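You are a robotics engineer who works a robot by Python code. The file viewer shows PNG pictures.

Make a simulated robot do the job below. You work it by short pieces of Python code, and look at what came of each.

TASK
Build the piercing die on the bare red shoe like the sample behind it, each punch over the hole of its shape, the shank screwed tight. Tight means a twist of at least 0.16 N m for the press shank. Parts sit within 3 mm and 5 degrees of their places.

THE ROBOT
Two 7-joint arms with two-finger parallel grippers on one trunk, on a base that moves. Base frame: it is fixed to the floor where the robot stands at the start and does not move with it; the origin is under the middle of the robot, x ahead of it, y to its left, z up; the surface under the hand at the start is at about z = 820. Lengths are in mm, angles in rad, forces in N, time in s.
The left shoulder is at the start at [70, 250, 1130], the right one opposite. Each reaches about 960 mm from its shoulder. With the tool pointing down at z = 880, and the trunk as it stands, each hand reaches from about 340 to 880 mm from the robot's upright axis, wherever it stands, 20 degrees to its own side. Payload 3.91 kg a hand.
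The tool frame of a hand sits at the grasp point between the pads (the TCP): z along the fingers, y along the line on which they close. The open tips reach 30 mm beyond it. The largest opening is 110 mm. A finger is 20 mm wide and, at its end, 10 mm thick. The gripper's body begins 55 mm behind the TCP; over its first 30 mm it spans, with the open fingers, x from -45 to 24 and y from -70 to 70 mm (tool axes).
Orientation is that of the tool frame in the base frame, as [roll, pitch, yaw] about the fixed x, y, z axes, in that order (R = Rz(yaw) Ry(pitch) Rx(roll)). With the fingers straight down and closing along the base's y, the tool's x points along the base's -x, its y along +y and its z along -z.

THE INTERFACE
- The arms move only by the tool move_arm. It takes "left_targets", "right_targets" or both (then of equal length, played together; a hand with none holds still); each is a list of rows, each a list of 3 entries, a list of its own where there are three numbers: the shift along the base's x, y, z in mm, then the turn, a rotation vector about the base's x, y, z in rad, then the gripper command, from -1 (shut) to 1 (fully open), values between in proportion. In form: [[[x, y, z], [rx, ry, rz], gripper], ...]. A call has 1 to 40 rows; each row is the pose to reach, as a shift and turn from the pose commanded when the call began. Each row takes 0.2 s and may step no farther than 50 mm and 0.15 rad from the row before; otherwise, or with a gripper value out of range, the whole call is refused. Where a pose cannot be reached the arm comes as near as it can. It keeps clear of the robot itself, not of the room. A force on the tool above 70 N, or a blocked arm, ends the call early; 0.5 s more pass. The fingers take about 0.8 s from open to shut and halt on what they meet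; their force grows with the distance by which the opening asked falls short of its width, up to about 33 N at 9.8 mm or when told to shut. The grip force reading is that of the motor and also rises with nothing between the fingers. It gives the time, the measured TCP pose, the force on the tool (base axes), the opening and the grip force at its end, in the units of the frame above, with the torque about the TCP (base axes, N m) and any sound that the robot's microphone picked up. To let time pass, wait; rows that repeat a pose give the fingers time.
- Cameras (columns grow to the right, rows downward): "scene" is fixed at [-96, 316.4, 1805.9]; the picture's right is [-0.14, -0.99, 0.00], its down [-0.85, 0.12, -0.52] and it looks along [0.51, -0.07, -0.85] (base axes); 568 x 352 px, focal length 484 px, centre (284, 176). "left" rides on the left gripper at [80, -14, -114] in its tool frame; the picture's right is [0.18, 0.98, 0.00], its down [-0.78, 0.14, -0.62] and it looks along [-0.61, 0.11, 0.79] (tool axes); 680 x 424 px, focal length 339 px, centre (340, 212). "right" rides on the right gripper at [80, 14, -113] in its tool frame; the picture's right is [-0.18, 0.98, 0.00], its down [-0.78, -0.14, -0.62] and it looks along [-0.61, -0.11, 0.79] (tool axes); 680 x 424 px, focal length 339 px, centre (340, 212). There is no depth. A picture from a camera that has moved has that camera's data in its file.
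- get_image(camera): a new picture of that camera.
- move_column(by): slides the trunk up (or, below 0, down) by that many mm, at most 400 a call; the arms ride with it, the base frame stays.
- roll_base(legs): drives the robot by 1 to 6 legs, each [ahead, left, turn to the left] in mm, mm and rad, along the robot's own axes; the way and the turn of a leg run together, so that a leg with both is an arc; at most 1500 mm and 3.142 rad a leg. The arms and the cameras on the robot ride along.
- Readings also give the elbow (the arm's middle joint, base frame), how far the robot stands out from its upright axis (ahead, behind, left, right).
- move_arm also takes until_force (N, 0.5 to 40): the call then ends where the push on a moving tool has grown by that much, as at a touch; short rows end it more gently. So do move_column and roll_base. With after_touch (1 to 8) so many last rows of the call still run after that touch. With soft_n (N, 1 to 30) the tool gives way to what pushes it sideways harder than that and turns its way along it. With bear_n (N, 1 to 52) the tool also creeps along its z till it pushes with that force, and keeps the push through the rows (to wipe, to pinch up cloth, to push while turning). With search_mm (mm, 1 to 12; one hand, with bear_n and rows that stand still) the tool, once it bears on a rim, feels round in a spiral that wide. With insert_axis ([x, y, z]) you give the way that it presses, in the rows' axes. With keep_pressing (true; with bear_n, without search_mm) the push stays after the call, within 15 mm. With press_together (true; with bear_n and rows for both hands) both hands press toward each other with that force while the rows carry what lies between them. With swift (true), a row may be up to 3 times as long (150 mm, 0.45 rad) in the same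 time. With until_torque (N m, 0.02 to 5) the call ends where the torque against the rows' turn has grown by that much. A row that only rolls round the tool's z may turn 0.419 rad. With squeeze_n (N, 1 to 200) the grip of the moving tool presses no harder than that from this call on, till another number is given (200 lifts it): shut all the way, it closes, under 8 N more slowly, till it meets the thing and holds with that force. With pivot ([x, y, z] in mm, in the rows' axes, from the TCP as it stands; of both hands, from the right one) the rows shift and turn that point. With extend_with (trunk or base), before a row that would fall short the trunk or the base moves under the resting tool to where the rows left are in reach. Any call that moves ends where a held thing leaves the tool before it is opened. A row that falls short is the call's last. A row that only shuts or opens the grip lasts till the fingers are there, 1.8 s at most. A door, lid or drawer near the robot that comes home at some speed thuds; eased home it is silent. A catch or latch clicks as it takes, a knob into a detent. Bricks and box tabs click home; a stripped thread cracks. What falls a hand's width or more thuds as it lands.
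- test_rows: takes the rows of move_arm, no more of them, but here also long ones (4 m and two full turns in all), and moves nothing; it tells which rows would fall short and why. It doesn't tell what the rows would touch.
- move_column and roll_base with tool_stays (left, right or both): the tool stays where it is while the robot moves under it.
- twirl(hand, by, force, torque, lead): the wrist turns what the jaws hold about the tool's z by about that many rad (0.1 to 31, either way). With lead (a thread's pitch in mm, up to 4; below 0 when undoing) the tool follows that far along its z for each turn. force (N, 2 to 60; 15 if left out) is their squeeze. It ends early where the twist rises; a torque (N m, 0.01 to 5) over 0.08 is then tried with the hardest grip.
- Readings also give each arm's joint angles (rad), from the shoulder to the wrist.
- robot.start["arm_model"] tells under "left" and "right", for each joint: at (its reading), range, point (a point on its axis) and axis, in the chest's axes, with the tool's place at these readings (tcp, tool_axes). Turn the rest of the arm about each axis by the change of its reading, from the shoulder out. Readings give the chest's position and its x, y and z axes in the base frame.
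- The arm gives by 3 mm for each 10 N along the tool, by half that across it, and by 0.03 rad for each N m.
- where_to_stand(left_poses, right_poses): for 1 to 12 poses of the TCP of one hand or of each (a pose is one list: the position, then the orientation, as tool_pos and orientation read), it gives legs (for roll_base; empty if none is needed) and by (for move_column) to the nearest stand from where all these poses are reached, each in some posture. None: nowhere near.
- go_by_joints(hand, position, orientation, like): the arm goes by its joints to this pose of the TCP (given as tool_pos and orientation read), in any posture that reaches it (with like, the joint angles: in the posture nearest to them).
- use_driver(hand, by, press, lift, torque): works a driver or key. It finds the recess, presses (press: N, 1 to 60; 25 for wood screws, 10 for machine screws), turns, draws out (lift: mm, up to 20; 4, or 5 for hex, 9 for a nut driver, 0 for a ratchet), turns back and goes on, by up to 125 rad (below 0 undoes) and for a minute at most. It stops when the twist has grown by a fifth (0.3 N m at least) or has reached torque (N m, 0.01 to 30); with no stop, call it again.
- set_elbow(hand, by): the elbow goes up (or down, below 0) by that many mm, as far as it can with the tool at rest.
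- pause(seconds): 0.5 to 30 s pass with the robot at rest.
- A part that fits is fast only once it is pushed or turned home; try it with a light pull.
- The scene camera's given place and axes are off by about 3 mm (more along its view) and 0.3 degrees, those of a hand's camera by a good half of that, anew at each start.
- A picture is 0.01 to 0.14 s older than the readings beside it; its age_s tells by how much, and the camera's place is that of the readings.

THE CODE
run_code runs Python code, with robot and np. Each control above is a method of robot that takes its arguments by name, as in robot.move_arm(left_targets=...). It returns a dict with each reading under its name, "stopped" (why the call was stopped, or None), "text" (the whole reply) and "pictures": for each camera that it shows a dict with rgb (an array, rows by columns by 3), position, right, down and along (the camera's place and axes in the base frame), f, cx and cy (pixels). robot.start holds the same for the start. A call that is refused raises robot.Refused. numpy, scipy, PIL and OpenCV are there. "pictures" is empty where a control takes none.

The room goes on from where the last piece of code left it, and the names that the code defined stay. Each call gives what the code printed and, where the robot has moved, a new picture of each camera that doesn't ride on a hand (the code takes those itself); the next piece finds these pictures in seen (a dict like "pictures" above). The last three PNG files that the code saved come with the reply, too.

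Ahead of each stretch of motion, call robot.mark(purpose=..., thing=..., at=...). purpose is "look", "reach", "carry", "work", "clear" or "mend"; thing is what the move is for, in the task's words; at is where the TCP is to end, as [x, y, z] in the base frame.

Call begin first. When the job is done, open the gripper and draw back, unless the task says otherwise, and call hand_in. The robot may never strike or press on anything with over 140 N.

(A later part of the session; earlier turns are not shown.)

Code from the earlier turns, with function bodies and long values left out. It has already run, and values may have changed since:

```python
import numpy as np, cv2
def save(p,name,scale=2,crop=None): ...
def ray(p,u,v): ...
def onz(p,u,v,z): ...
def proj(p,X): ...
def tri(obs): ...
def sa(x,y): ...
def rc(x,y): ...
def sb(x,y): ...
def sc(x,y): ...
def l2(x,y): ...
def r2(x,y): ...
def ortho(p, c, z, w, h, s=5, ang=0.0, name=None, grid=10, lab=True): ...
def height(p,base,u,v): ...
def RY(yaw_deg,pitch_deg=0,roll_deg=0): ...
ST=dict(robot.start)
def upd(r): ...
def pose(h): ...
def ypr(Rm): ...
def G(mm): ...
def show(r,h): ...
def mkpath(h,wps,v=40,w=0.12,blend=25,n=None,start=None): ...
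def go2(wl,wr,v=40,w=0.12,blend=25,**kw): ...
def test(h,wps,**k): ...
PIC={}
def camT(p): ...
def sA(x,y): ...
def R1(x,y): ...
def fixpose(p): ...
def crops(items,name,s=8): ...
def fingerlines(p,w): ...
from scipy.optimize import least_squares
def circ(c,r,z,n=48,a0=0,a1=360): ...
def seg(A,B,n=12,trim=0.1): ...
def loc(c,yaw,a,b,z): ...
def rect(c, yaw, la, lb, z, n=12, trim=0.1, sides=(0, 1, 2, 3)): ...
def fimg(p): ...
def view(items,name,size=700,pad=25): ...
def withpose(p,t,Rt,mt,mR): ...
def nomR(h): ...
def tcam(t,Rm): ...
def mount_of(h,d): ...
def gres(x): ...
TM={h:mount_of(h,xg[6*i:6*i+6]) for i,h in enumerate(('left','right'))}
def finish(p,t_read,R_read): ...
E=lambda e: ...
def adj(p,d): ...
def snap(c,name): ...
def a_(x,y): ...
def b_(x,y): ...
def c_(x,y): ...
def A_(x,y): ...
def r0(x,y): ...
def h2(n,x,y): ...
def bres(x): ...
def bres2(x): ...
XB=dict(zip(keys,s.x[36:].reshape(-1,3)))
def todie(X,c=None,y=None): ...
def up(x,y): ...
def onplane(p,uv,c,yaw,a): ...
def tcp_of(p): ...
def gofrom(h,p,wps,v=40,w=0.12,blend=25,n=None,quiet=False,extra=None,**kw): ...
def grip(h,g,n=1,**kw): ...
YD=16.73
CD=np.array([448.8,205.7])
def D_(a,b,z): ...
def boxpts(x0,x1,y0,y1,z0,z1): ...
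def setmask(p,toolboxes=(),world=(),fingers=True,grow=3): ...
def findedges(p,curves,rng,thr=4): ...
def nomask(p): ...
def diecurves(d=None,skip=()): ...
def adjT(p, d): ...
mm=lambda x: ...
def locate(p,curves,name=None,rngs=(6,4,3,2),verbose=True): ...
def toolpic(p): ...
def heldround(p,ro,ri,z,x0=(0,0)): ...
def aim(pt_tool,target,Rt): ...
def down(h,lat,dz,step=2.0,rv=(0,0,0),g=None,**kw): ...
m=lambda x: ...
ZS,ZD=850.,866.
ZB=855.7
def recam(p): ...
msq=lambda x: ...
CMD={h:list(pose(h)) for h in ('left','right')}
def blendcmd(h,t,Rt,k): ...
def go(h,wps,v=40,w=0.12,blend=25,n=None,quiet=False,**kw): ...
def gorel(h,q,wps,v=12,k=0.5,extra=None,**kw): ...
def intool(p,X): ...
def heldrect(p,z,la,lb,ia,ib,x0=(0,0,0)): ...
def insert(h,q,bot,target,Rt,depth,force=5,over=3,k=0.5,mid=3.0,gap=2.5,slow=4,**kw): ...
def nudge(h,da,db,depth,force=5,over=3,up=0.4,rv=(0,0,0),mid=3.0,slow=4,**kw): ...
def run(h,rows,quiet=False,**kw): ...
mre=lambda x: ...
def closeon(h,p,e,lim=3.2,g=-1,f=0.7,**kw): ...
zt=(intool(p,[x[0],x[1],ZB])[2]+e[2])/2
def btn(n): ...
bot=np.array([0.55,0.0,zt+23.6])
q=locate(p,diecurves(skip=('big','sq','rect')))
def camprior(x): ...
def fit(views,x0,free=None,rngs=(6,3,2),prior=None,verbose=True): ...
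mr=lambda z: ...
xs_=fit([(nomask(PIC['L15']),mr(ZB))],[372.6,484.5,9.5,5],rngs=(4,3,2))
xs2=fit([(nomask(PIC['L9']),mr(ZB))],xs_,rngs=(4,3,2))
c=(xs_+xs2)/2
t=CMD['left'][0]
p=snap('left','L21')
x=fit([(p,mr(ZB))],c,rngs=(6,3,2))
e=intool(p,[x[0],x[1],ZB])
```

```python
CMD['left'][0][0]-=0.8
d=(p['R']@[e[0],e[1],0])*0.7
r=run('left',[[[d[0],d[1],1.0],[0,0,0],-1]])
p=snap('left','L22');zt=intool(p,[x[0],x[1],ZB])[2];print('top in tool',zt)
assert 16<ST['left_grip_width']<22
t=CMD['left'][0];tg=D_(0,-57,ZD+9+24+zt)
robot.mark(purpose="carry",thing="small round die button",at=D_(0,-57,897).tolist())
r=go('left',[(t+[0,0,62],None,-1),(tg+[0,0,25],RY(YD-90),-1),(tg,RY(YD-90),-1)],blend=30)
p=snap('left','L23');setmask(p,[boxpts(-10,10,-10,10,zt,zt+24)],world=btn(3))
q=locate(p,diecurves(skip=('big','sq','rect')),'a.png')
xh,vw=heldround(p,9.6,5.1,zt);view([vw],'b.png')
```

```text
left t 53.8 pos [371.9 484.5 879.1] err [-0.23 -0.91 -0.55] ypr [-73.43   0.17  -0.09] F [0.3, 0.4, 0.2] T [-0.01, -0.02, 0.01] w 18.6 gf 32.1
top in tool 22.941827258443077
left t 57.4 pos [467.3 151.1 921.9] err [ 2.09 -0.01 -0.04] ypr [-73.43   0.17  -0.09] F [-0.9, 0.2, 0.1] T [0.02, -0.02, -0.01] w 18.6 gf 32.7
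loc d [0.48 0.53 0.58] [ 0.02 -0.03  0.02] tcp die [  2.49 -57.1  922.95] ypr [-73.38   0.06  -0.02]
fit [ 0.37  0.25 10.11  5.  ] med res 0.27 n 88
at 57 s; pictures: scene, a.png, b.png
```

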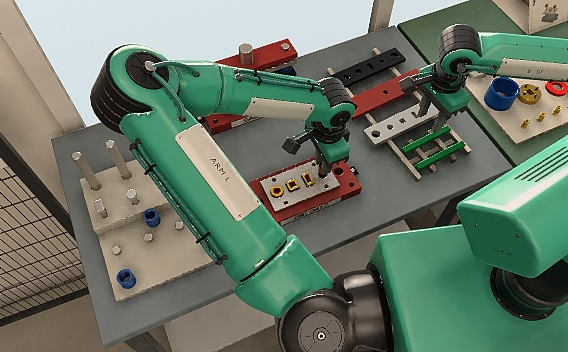

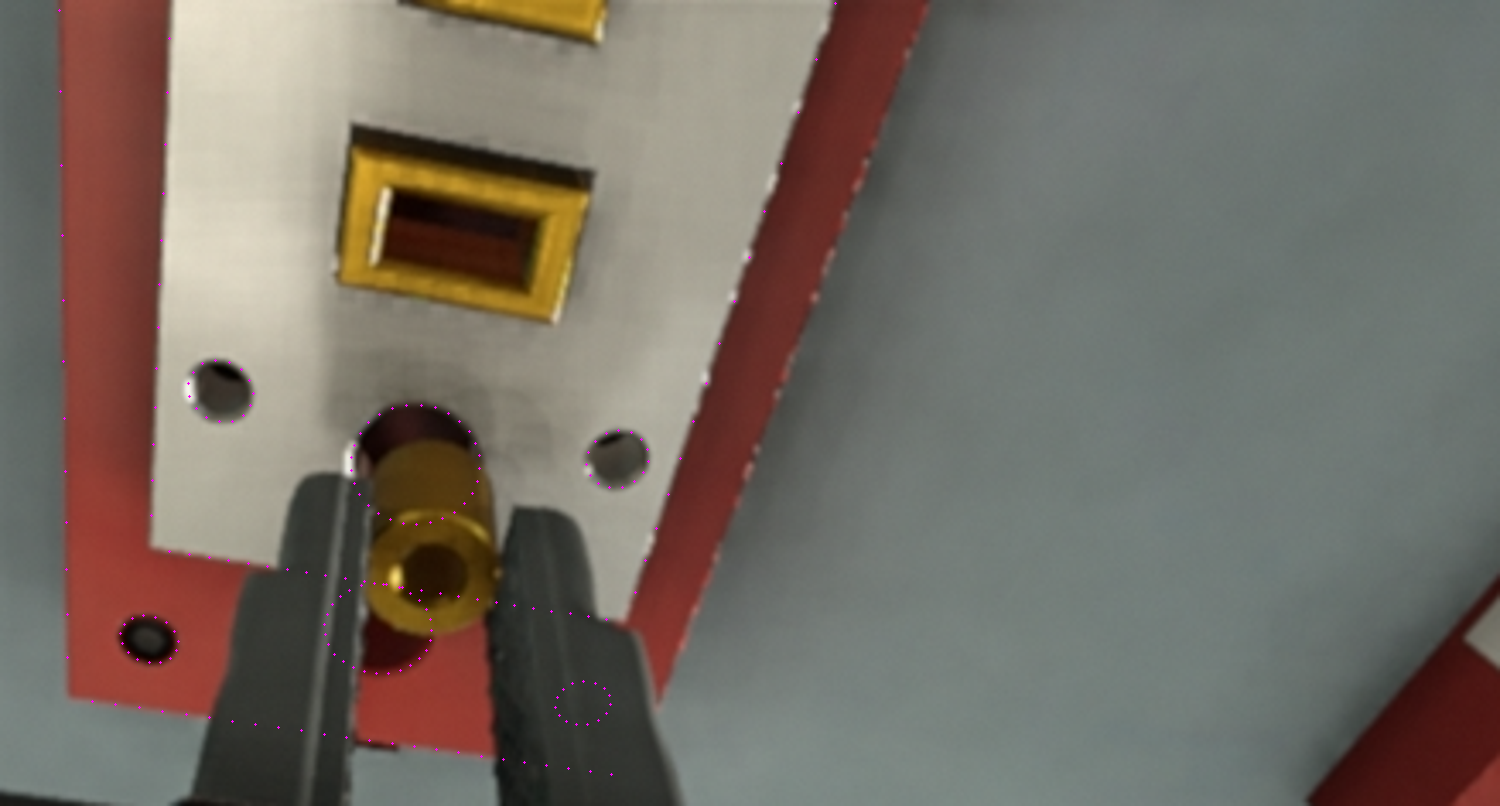

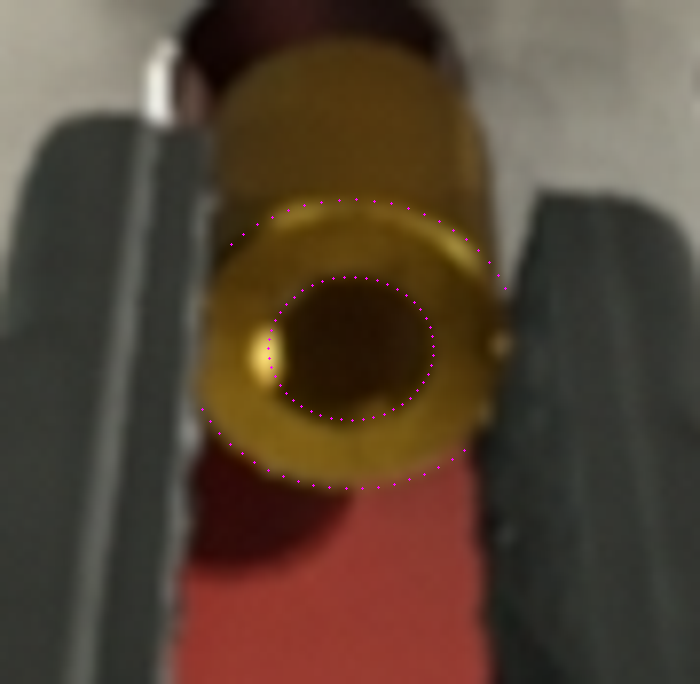

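```python
bot=np.array([0.2,0.1,zt+23.6])
r,got=insert('left',q,bot,D_(0,-57,ZD),RY(YD-90),16,k=0.6,force=9,over=2)
p=snap('left','L24');setmask(p,[boxpts(-10,10,-10,10,zt,zt+12)],world=btn(3))
q=locate(p,diecurves(skip=('big','sq','rect','small')));print('bottom',todie(q['tcp']+q['R']@bot,CD,YD))
save(p,'l.png',3,(180,0,520,280))
```

```text
shift to entry [ -1.33  -0.79 -10.15] turn [-0.04  0.02  0.02]
left t 59.3 pos [463.9 149.7 911.2] err [-0.04 -0.62 18.21] ypr [-73.43   0.06  -0.09] F [0.2, -0.2, -1.1] T [-0.01, 0.03, -0.02] w 18.6 gf 33.2
   > stopped in row 7 (left hand): the force on the tool changed by as much as was asked; the commanded pose now lies on the row's line, as far along as the tool got
rows 12 went in about 0.6 of 16.0
loc d [0.57 0.32 0.7 ] [ 0.   -0.02 -0.01] tcp die [ -1.22 -57.54 912.3 ] ypr [-73.39   0.02   0.04]
bottom [ -1.09 -57.36 865.76]
at 59 s; pictures: scene, l.png
```

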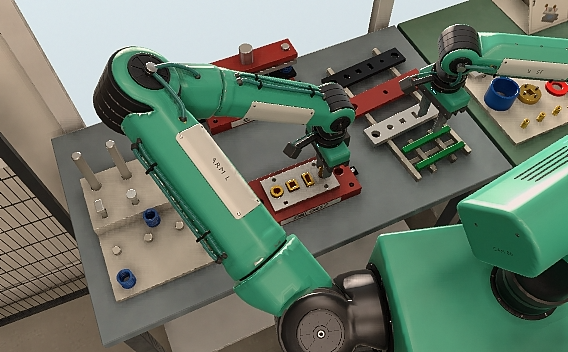

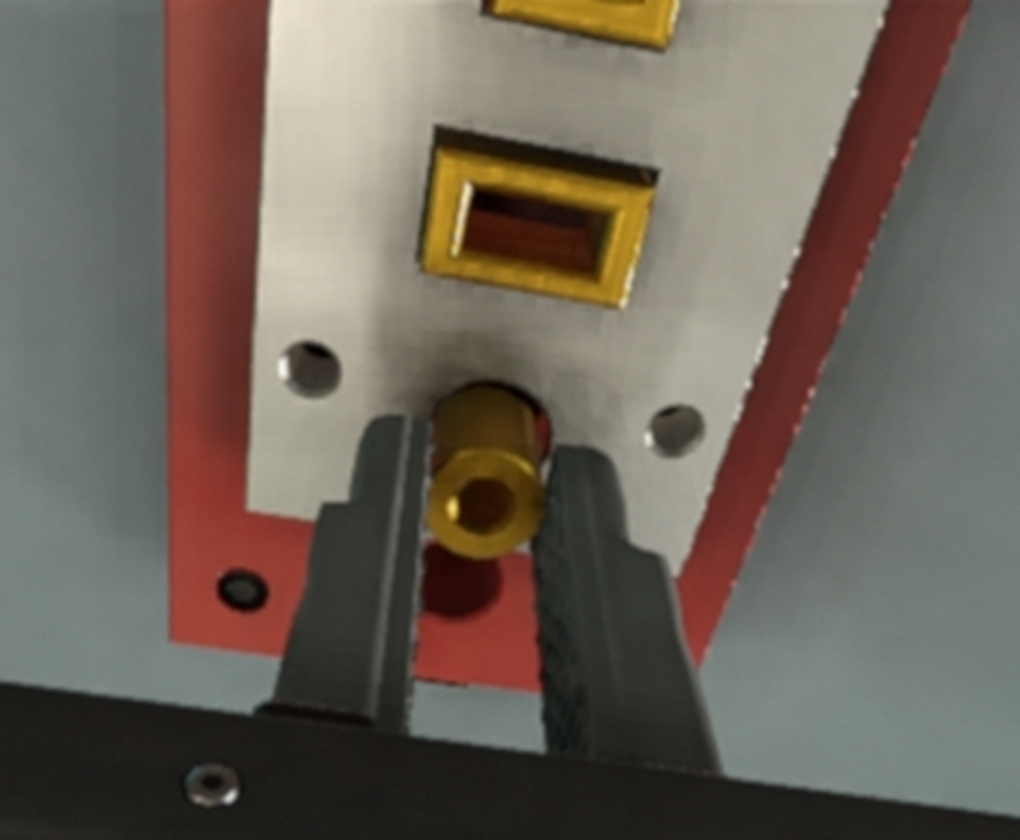

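```python
r,got=nudge('left',1.2,0.35,15.5,force=9,up=0.3,over=2)
p=snap('left','L25');setmask(p,[boxpts(-10,10,-10,10,zt,zt+12)],world=btn(3))
q=locate(p,diecurves(skip=('big','sq','rect','small')));print('bottom',todie(q['tcp']+q['R']@bot,CD,YD))
save(p,'l.png',3,(180,0,520,280))
```

```text
left t 62.3 pos [465.  149.3 896.8] err [ 0.02 -1.58  3.6 ] ypr [-73.43   0.06   0.03] F [1.9, 2.2, -0.1] T [0.12, -0.06, 0.03] w 18.6 gf 32.8
   > stopped in row 11 (left hand): the force on the tool changed by as much as was asked; the commanded pose now lies on the row's line, as far along as the tool got
sank 14.4 of 15.5
loc d [-0.04  0.31  0.76] [ 0.03 -0.02 -0.01] tcp die [ -0.25 -57.4  897.45] ypr [-73.4   -0.06   0.15]
bottom [ -0.03 -57.16 850.91]
at 62 s; pictures: scene, l.png
```

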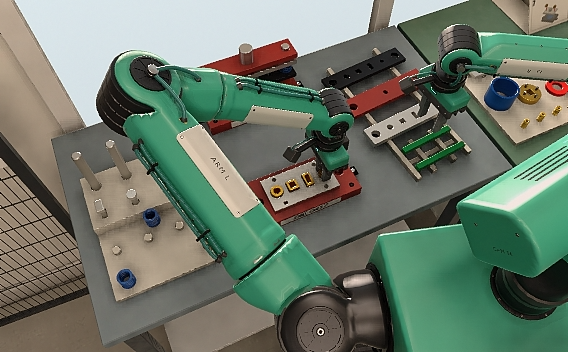

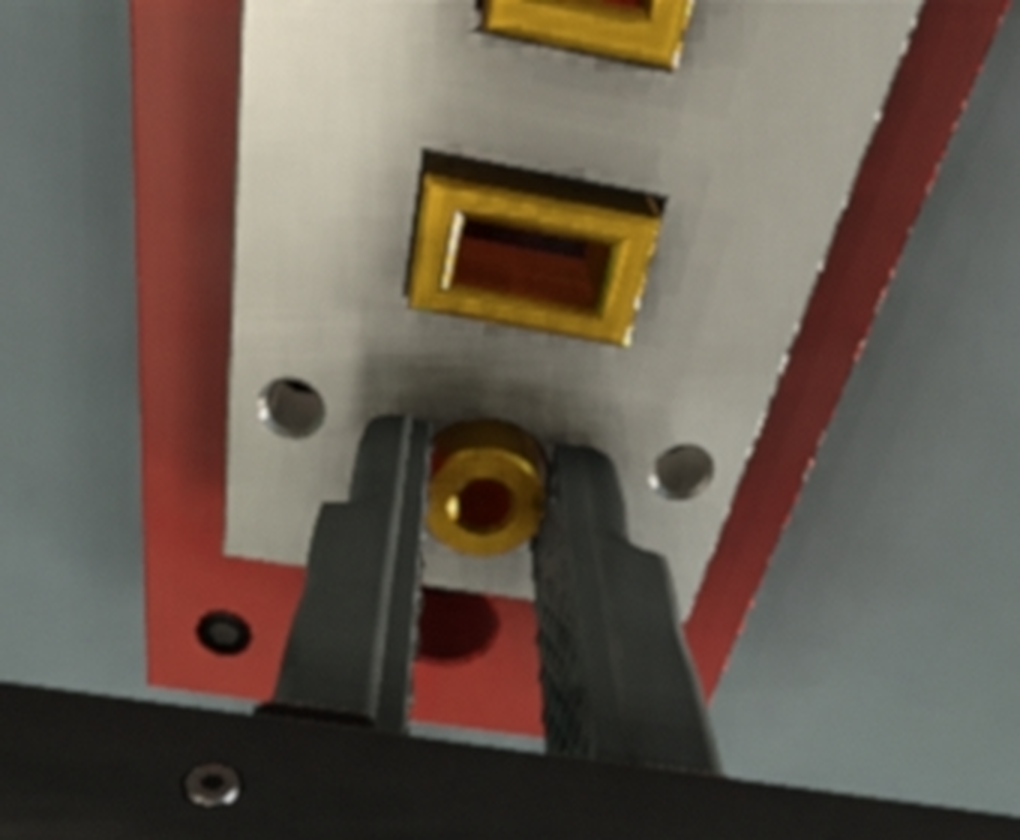

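```python
S1=PIC['S1'];L0=nomask(PIC['L0'])
p1,_=tri([(L0,828/2,492/2),(PIC['S2'],76.2,155.5)]);print(p1,_)
p2=onz(S1,*c_(282,97)[1:],p1[2]);print(p2)
robot.mark(purpose="clear",thing="small round die button",at=pose('left')[0].tolist())
r=grip('left',G(30))
t=CMD['left'][0]
robot.mark(purpose="reach",thing="guide pillar",at=[p2[0],p2[1],1040])
r=go('left',[(t+[0,0,50],None,G(32)),((490,380,1050),RY(-20),G(38)),((p2[0],p2[1],1050),RY(YD),G(38))],blend=45)
p=snap('left','L26');save(p,'l.png',2)
R2=nomask(PIC['R2'])
ZG=850.2
mg=lambda x:rect(x[:2],x[2],x[3],x[4],x[5],30,0.04,sides=(0,2))+rect(x[:2],x[2],x[3],x[4],x[5],8,0.15,sides=(1,3))
cF=np.mean([XB[k] for k in ('gFa','gFb','gFc','gFd')],0)
xF=fit([(R2,mg),(nomask(PIC['R0']),mg)],[cF[0],cF[1],21.6,12,138,ZG],rngs=(3,2,2))
xN=fit([(nomask(PIC['R0']),mg)],[xF[0]-49.5,xF[1]-20.4,21.6,12,138,xF[5]],free=[0,1,2,3,4],rngs=(3,2,2))
view([(R2,mg(xF)),(PIC['R0'],mg(xF)+mg(xN))],'a.png',size=800)
```

```text
[506.08 660.88 984.02] [array([-0.1, -0. ]), array([-0., -0.])]
[526.08 593.57 984.02]
left t 63.1 pos [464.8 149.7 896.2] err [-0.18 -0.86 -0.6 ] ypr [-73.43   0.06   0.03] F [0.0, -0.4, -0.1] T [0.03, 0.0, -0.01] w 30.6 gf 0.0
left t 66.9 pos [ 526.4  592.6 1052.1] err [ 0.32 -0.97  2.1 ] ypr [16.94 -0.4  -0.03] F [0.5, -0.1, 0.1] T [-0.05, 0.03, 0.03] w 38.3 gf 0.0
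fit [ 541.89 -120.09   21.77   13.5   137.91  849.57] med res 0.24 n 152
fit [ 491.96 -140.42   21.89   14.41  138.69  849.57] med res 0.16 n 76
at 67 s; pictures: scene, l.png, a.png
```

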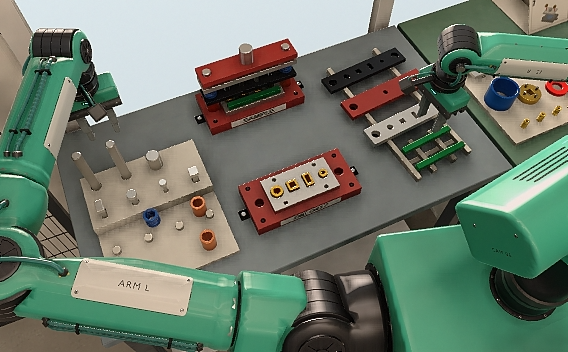

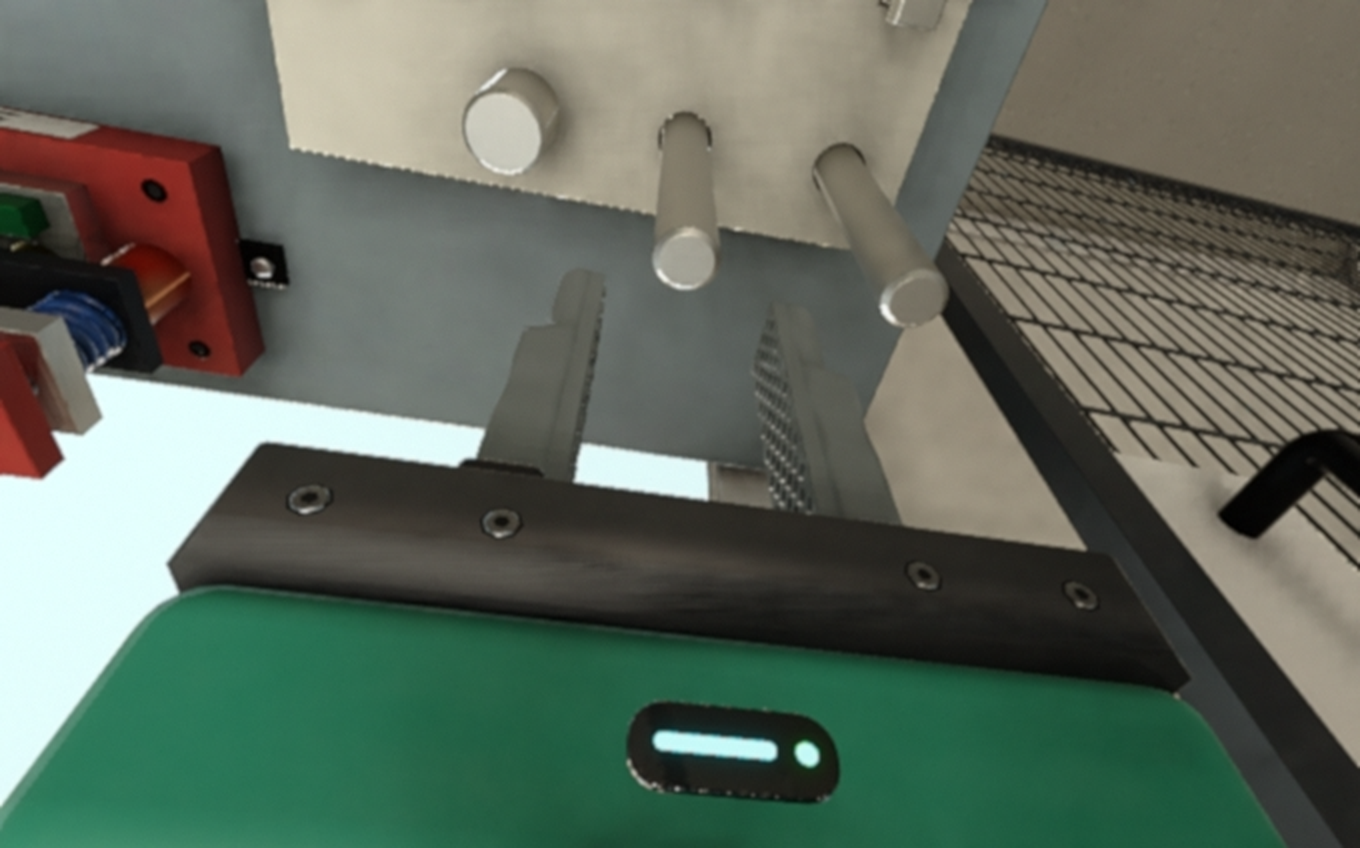

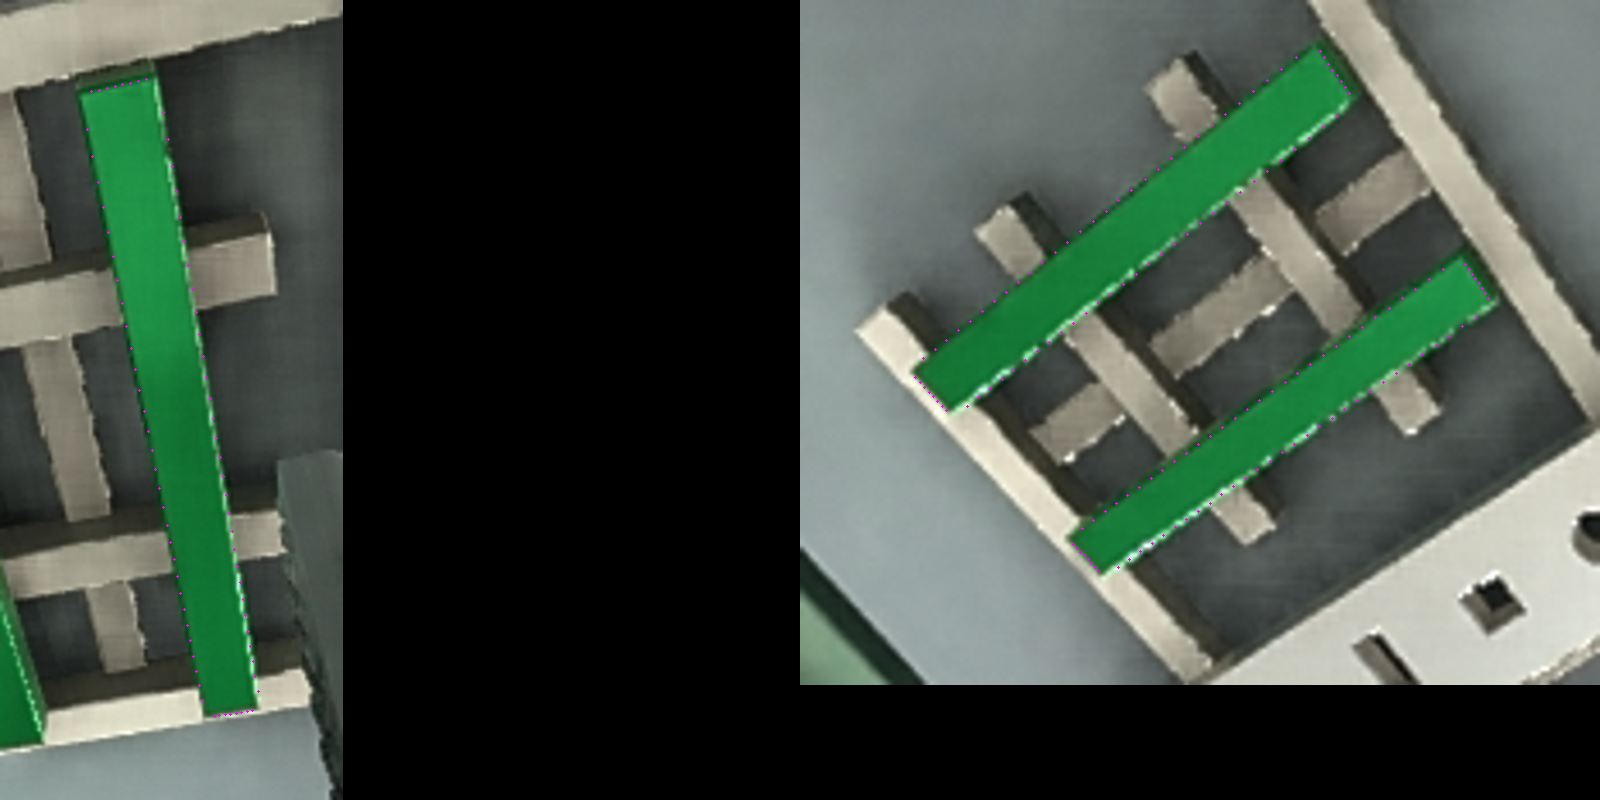

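```python
CMD['right'][0]=np.array([525.5,-95.6,966.0])
ZG=850.0
gp_=loc(xF[:2],xF[2],0,15,ZG+22)
robot.mark(purpose="reach",thing="green strip guide",at=gp_.tolist())
r=go('right',[(gp_+[0,0,35],RY(xF[2]-90),G(32)),(gp_,RY(xF[2]-90),G(30))],v=22,blend=16)
p=snap('right','R3');setmask(p);print(p['t_read'],p['t_cam'])
mg2=lambda x:rect(x[:2],x[2],x[3],138,ZG,30,0.04,sides=(0,2))+rect(x[:2],x[2],x[3],138,ZG,8,0.15,sides=(1,))
x=fit([(p,mg2)],xF[:4],rngs=(6,3,2));e=intool(p,loc(x[:2],x[2],0,15,ZG));print(e,ypr(p['R']))
view([(p,mg2(x))],'a.png',size=1100,pad=70)
```

```text
right t 69.1 pos [ 534.5 -107.1  873.5] err [-1.83 -0.94  1.5 ] ypr [-68.45  -0.06   0.15] F [-0.5, -0.5, -0.1] T [-0.01, 0.02, 0.04] w 30.2 gf 0.1
[ 534.5 -107.1  873.5] [ 536.   -106.98  872.81]
fit [ 541.45 -119.36   21.96   14.14] med res 0.15 n 55
[ 1.22  1.06 23.16] [-68.46  -0.11   0.19]
at 69 s; pictures: scene, a.png
```

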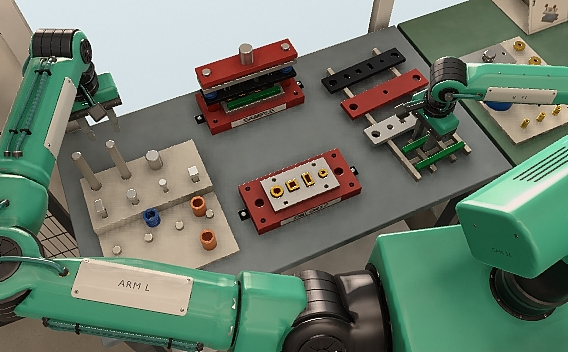

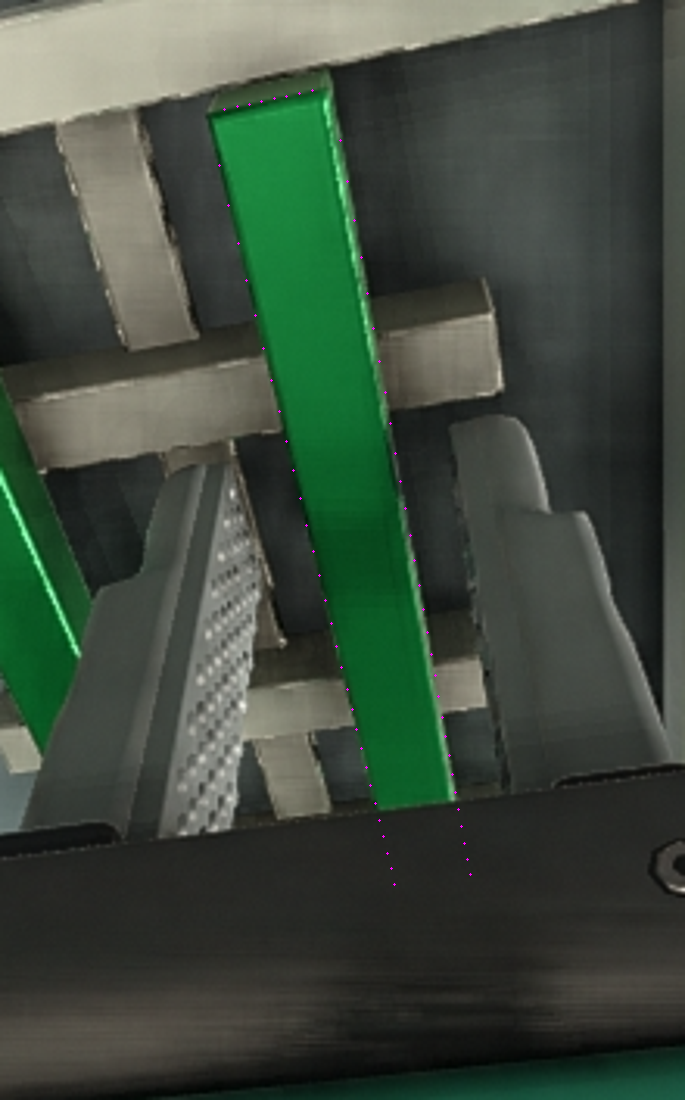

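```python
d=(p['R']@[0.5,e[1],0])*0.7
r=run('right',[[[d[0],d[1],-1.5],[0,0,0.005],-1]])
p=snap('right','R4');zt=intool(p,[x[0],x[1],ZG])[2];print('top in tool',zt,p['t_read'],p['t_cam'])
assert 11<ST['right_grip_width']<16
def heldguide(p,zt):
    setmask(p);M=p['mask'];q=toolpic(p);q['mask']=M
    m=lambda x:rect(x[:2],x[2],138,x[3],zt,30,0.04,sides=(1,3))+rect(x[:2],x[2],138,x[3],zt,10,0.15,sides=(0,))
    x=fit([(q,m)],[-15,0,0,14],rngs=(6,3,2));return x,(q,m(x))
xh,vw=heldguide(p,zt)
t=CMD['right'][0];tg=D_(32,-xh[0],ZD+24+14+zt)
robot.mark(purpose="carry",thing="green strip guide",at=D_(32,15,901).tolist())
r=go('right',[(t+[0,0,62],None,-1),(tg+[0,0,18],RY(YD-90),-1),(tg,RY(YD-90),-1)],blend=30)
p=snap('right','R5');xh,vw=heldguide(p,zt)
setmask(p,[boxpts(-85,56,-7,7,zt,zt+14)],world=btn(4))
q=locate(p,diecurves(skip=('big','sq','rect','small')),'a.png')
view([vw],'b.png',size=900)
save(snap('scene','S3'),'c.png',8,(230,120,370,245))
```

```text
right t 69.6 pos [ 536.  -108.4  872.9] err [-0.83 -2.81  2.36] ypr [-67.93  -0.06   0.09] F [0.3, -0.9, 2.7] T [-0.05, 0.0, -0.01] w 13.0 gf 32.9
top in tool 22.72920875992402 [ 536.  -108.4  872.9] [ 537.16 -107.41  872.6 ]
fit [-14.23  -0.15   0.22  13.05] med res 0.17 n 32
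right t 72.6 pos [475.  228.8 928.4] err [-0.35  0.26  1.67] ypr [-72.86  -0.11   0.15] F [-0.1, 0.5, -0.7] T [-0.01, 0.01, 0.01] w 12.9 gf 33.4
fit [-14.65  -0.15   0.17  13.17] med res 0.12 n 34
loc d [0.15 1.77 1.84] [-0.01 -0.01 -0.04] tcp die [ 32.35  16.3  930.85] ypr [-72.91  -0.09   0.15]
at 73 s; pictures: scene, a.png, b.png, c.png
```

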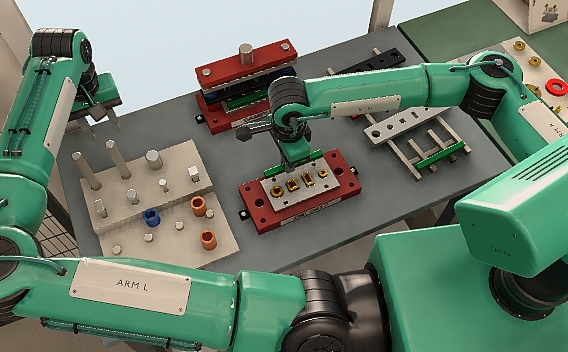

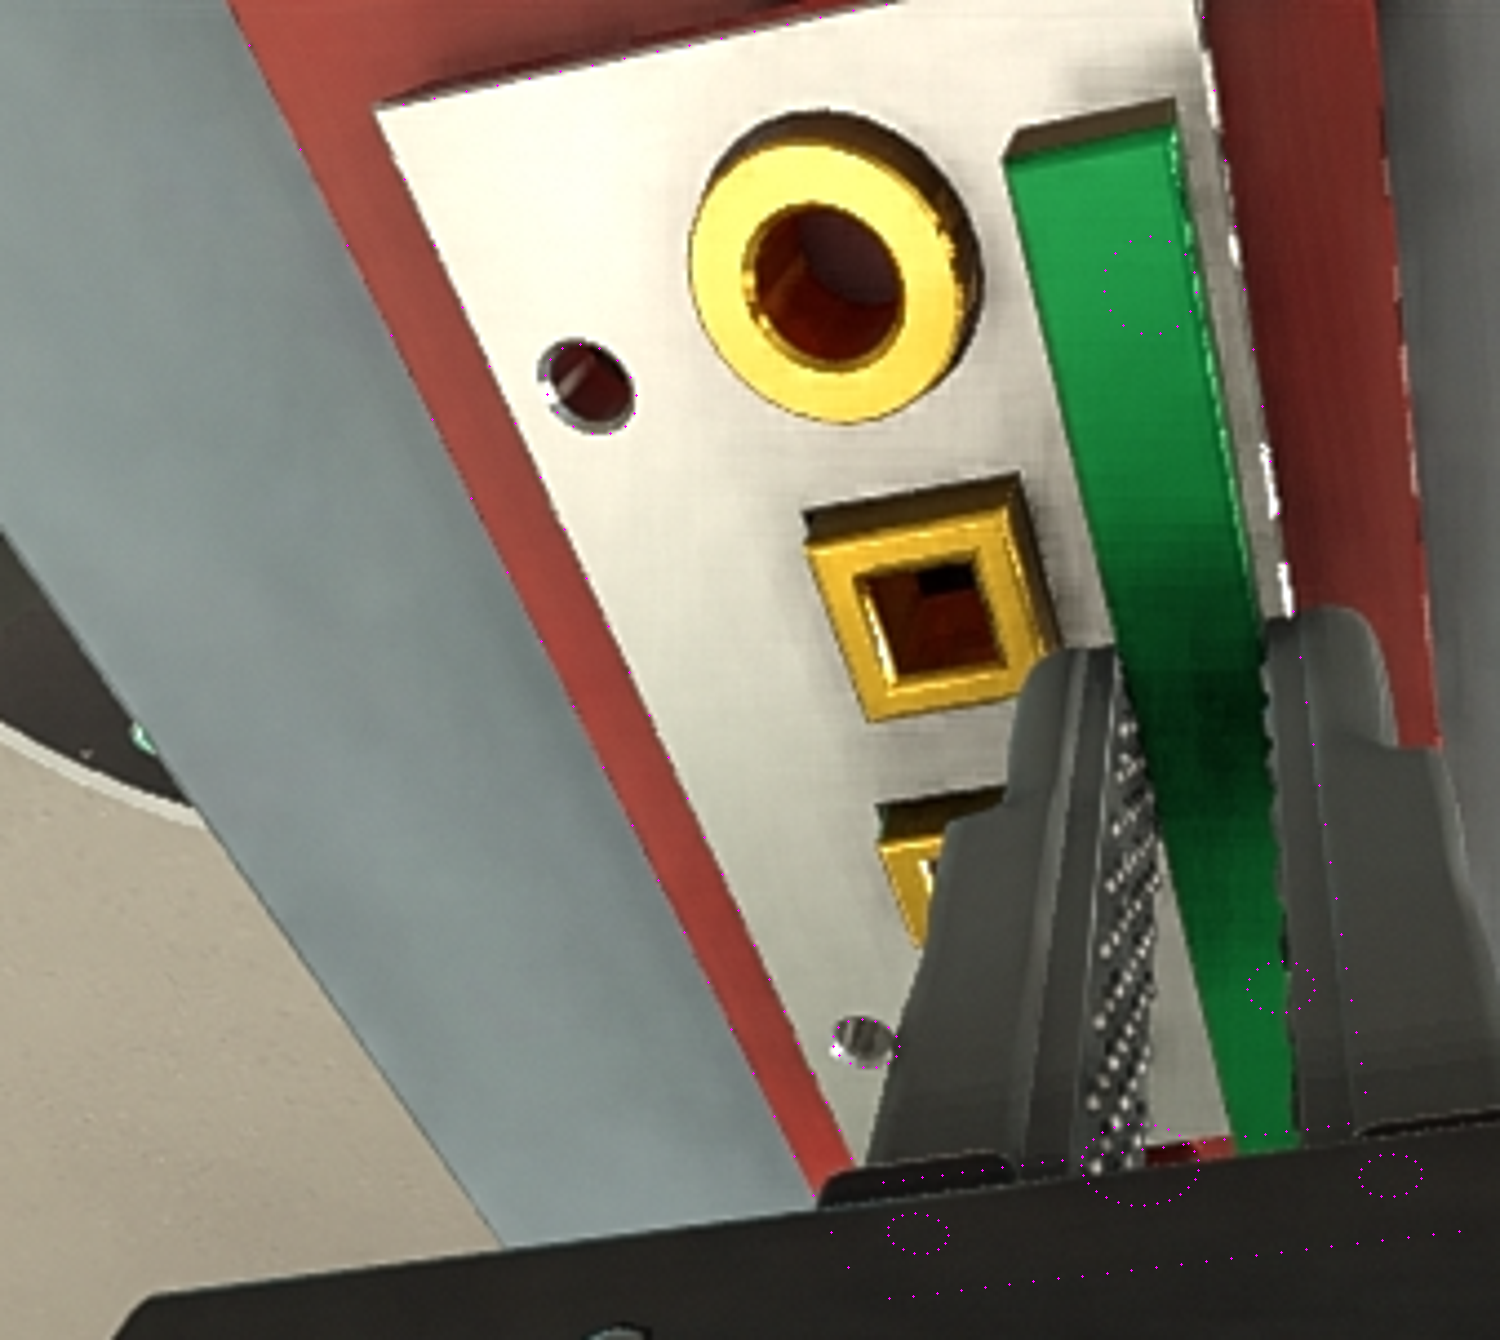

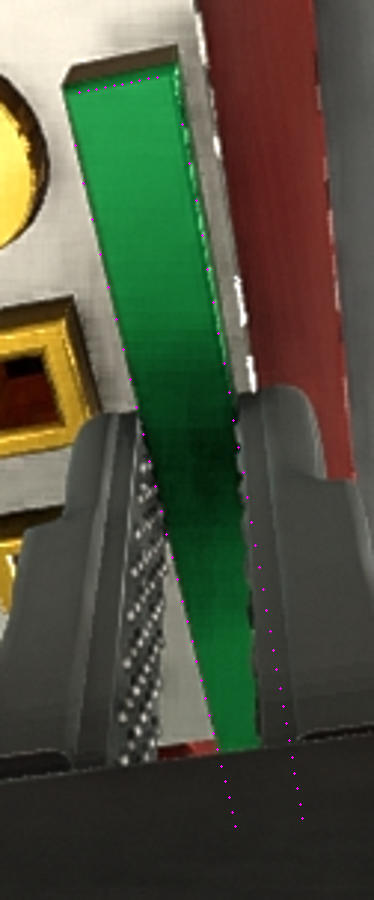

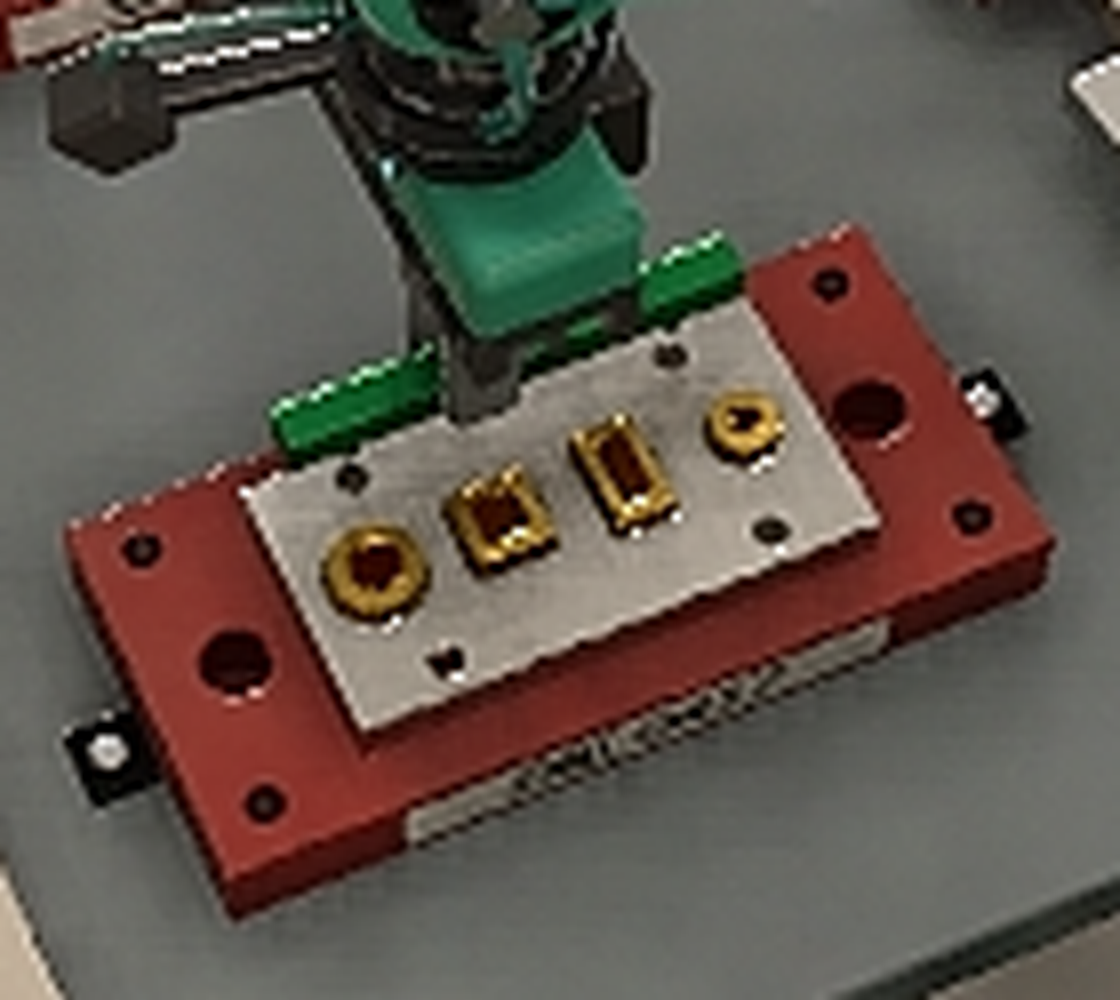

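```python
TM['right']=(TM['right'][0]-1.7*np.array([-0.5,-0.09,0.86]),TM['right'][1])
for n in ('R0','R1','R2','R3','R4','R5'):
    if n in ('R0','R1','R2'):
        pass
    recam(PIC[n])
ZG=851.;zt=21.8
p=PIC['R5'];xh,vw=heldguide(p,zt)
setmask(p,[boxpts(-85,56,-7,7,zt,zt+14)],world=btn(4))
q=locate(p,diecurves(skip=('big','sq','rect','small')))
bot=np.array([xh[0],0,zt+14+12])
r,got=insert('right',q,bot,D_(32,0,ZD),RY(YD-90+xh[2]),12,k=0.9,force=4,over=2,mid=1.8)
p=snap('right','R6');xh2,vw=heldguide(p,zt)
setmask(p,[boxpts(-85,56,-7,7,zt,zt+14)],world=btn(4))
q=locate(p,diecurves(skip=('big','sq','rect','small')),'a.png');print('guide underside',todie(q['tcp']+q['R']@[xh2[0],0,zt+14],CD,YD))
```

```text
fit [-13.89  -0.06   0.18  13.23] med res 0.09 n 33
loc d [0.28 0.94 0.49] [-0.01 -0.02 -0.04] tcp die [ 32.24  15.48 929.5 ] ypr [-72.91  -0.09   0.16]
shift to entry [ -0.18  -1.32 -13.69] turn [-0.02  0.05  0.13]
right t 74.7 pos [473.9 227.7 911. ] err [-1.26  0.47 12.71] ypr [-73.03  -0.06   0.44] F [0.2, 2.1, -0.9] T [0.09, -0.03, -0.05] w 12.9 gf 33.6
   > stopped in row 8 (right hand): the force on the tool changed by as much as was asked; the commanded pose now lies on the row's line, as far along as the tool got
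rows 13 went in about 3.7 of 12.0
fit [-13.87  -0.07   0.17  13.21] med res 0.08 n 33
loc d [1.09 0.43 1.53] [ 0.   -0.01 -0.01] tcp die [ 31.89  14.18 912.16] ypr [-73.07  -0.17   0.32]
guide underside [ 32.14   0.41 876.31]
at 75 s; pictures: scene, a.png
```

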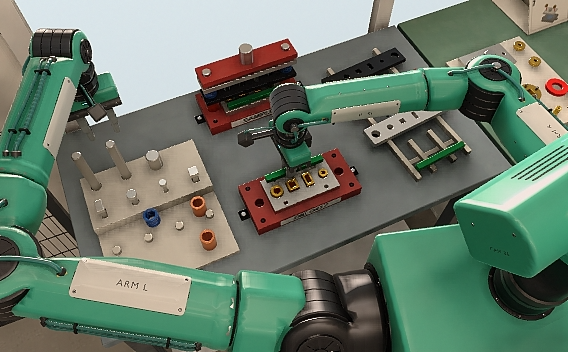

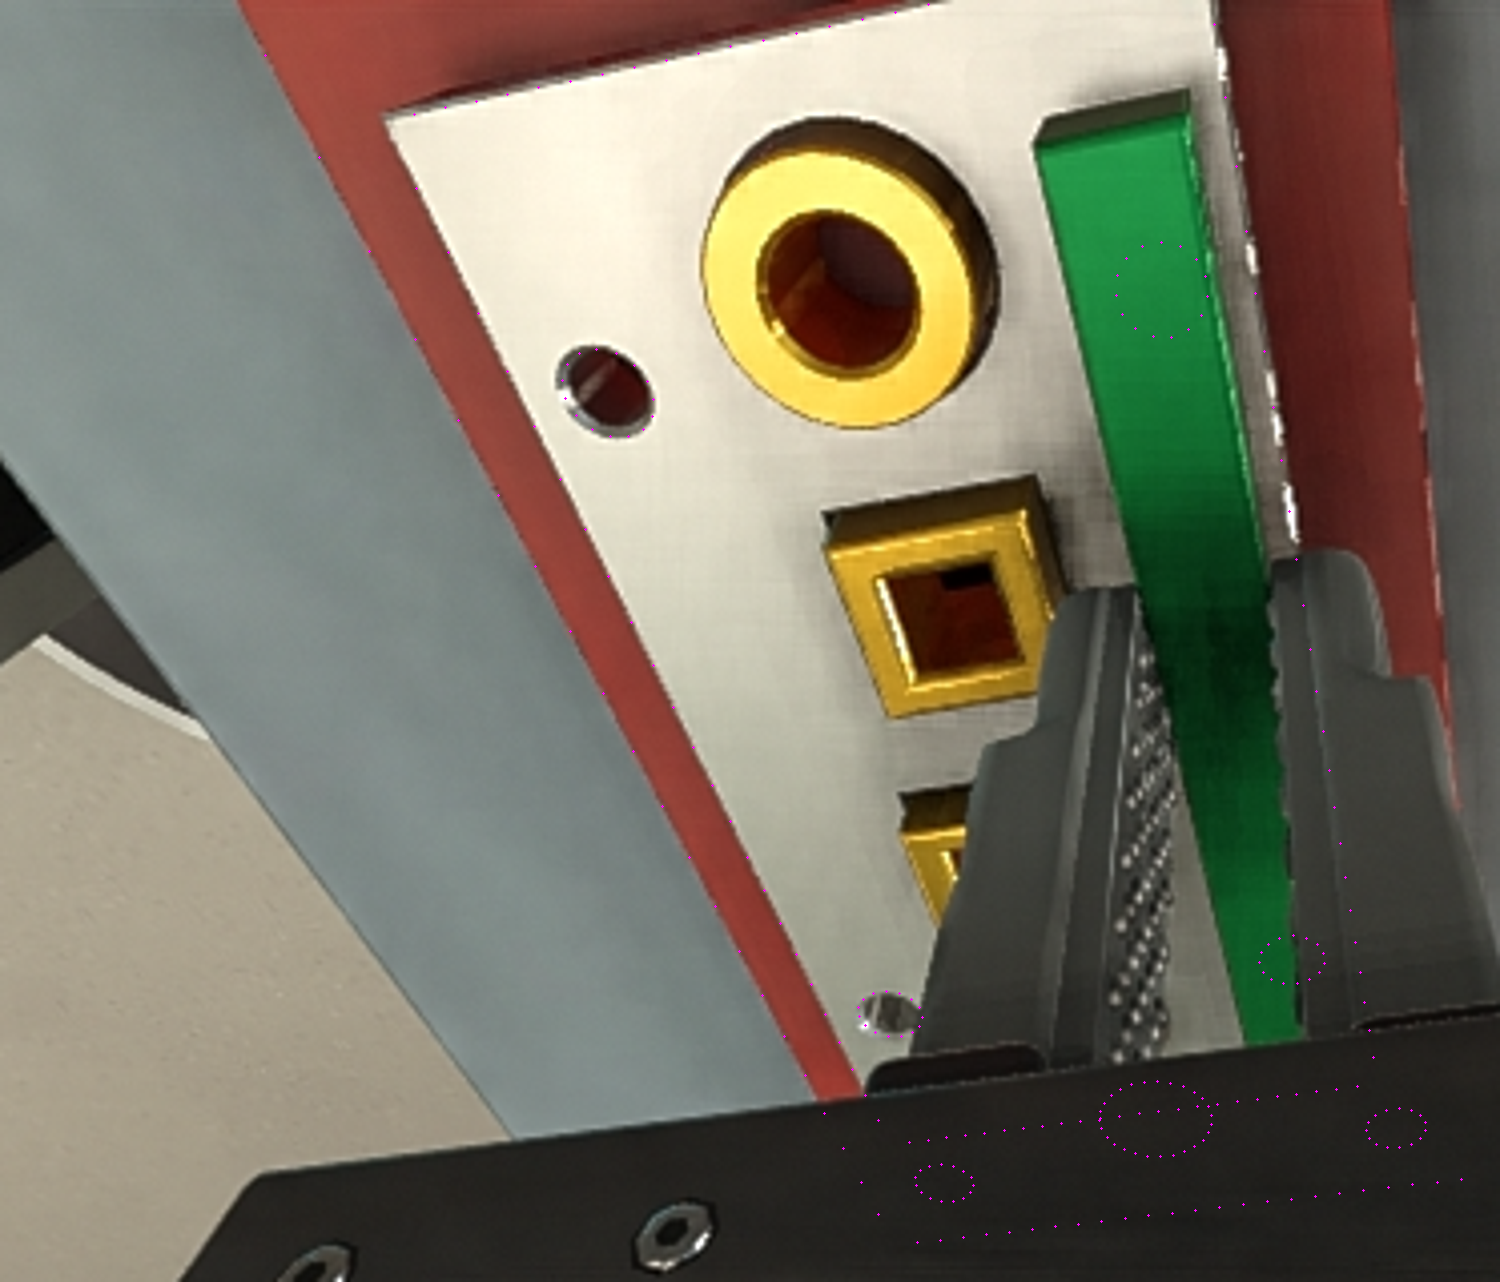

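```python
r,got=nudge('right',0.1,0.7,10.3,force=7,up=0.0,over=2,mid=2)
p=snap('right','R7');xh2,vw=heldguide(p,zt)
setmask(p,[boxpts(-85,56,-7,7,zt,zt+14)],world=btn(4))
q=locate(p,diecurves(skip=('big','sq','rect','small')),'a.png');print('guide underside',todie(q['tcp']+q['R']@[xh2[0],0,zt+14],CD,YD))
```

```text
right t 77.3 pos [474.  228.3 902.7] err [-0.8   0.28  4.7 ] ypr [-73.09  -0.     0.09] F [0.9, 1.1, 0.4] T [0.1, 0.0, -0.05] w 12.9 gf 32.5
   > stopped in row 10 (right hand): the force on the tool changed by as much as was asked; the commanded pose now lies on the row's line, as far along as the tool got
sank 8.3 of 10.3
fit [-13.87  -0.05   0.14  13.23] med res 0.12 n 32
loc d [-0.23 -0.09  0.05] [-0.01 -0.01 -0.  ] tcp die [ 31.24  14.41 903.02] ypr [-73.12  -0.04   0.13]
guide underside [ 31.36   0.57 867.21]
at 77 s; pictures: scene, a.png
```

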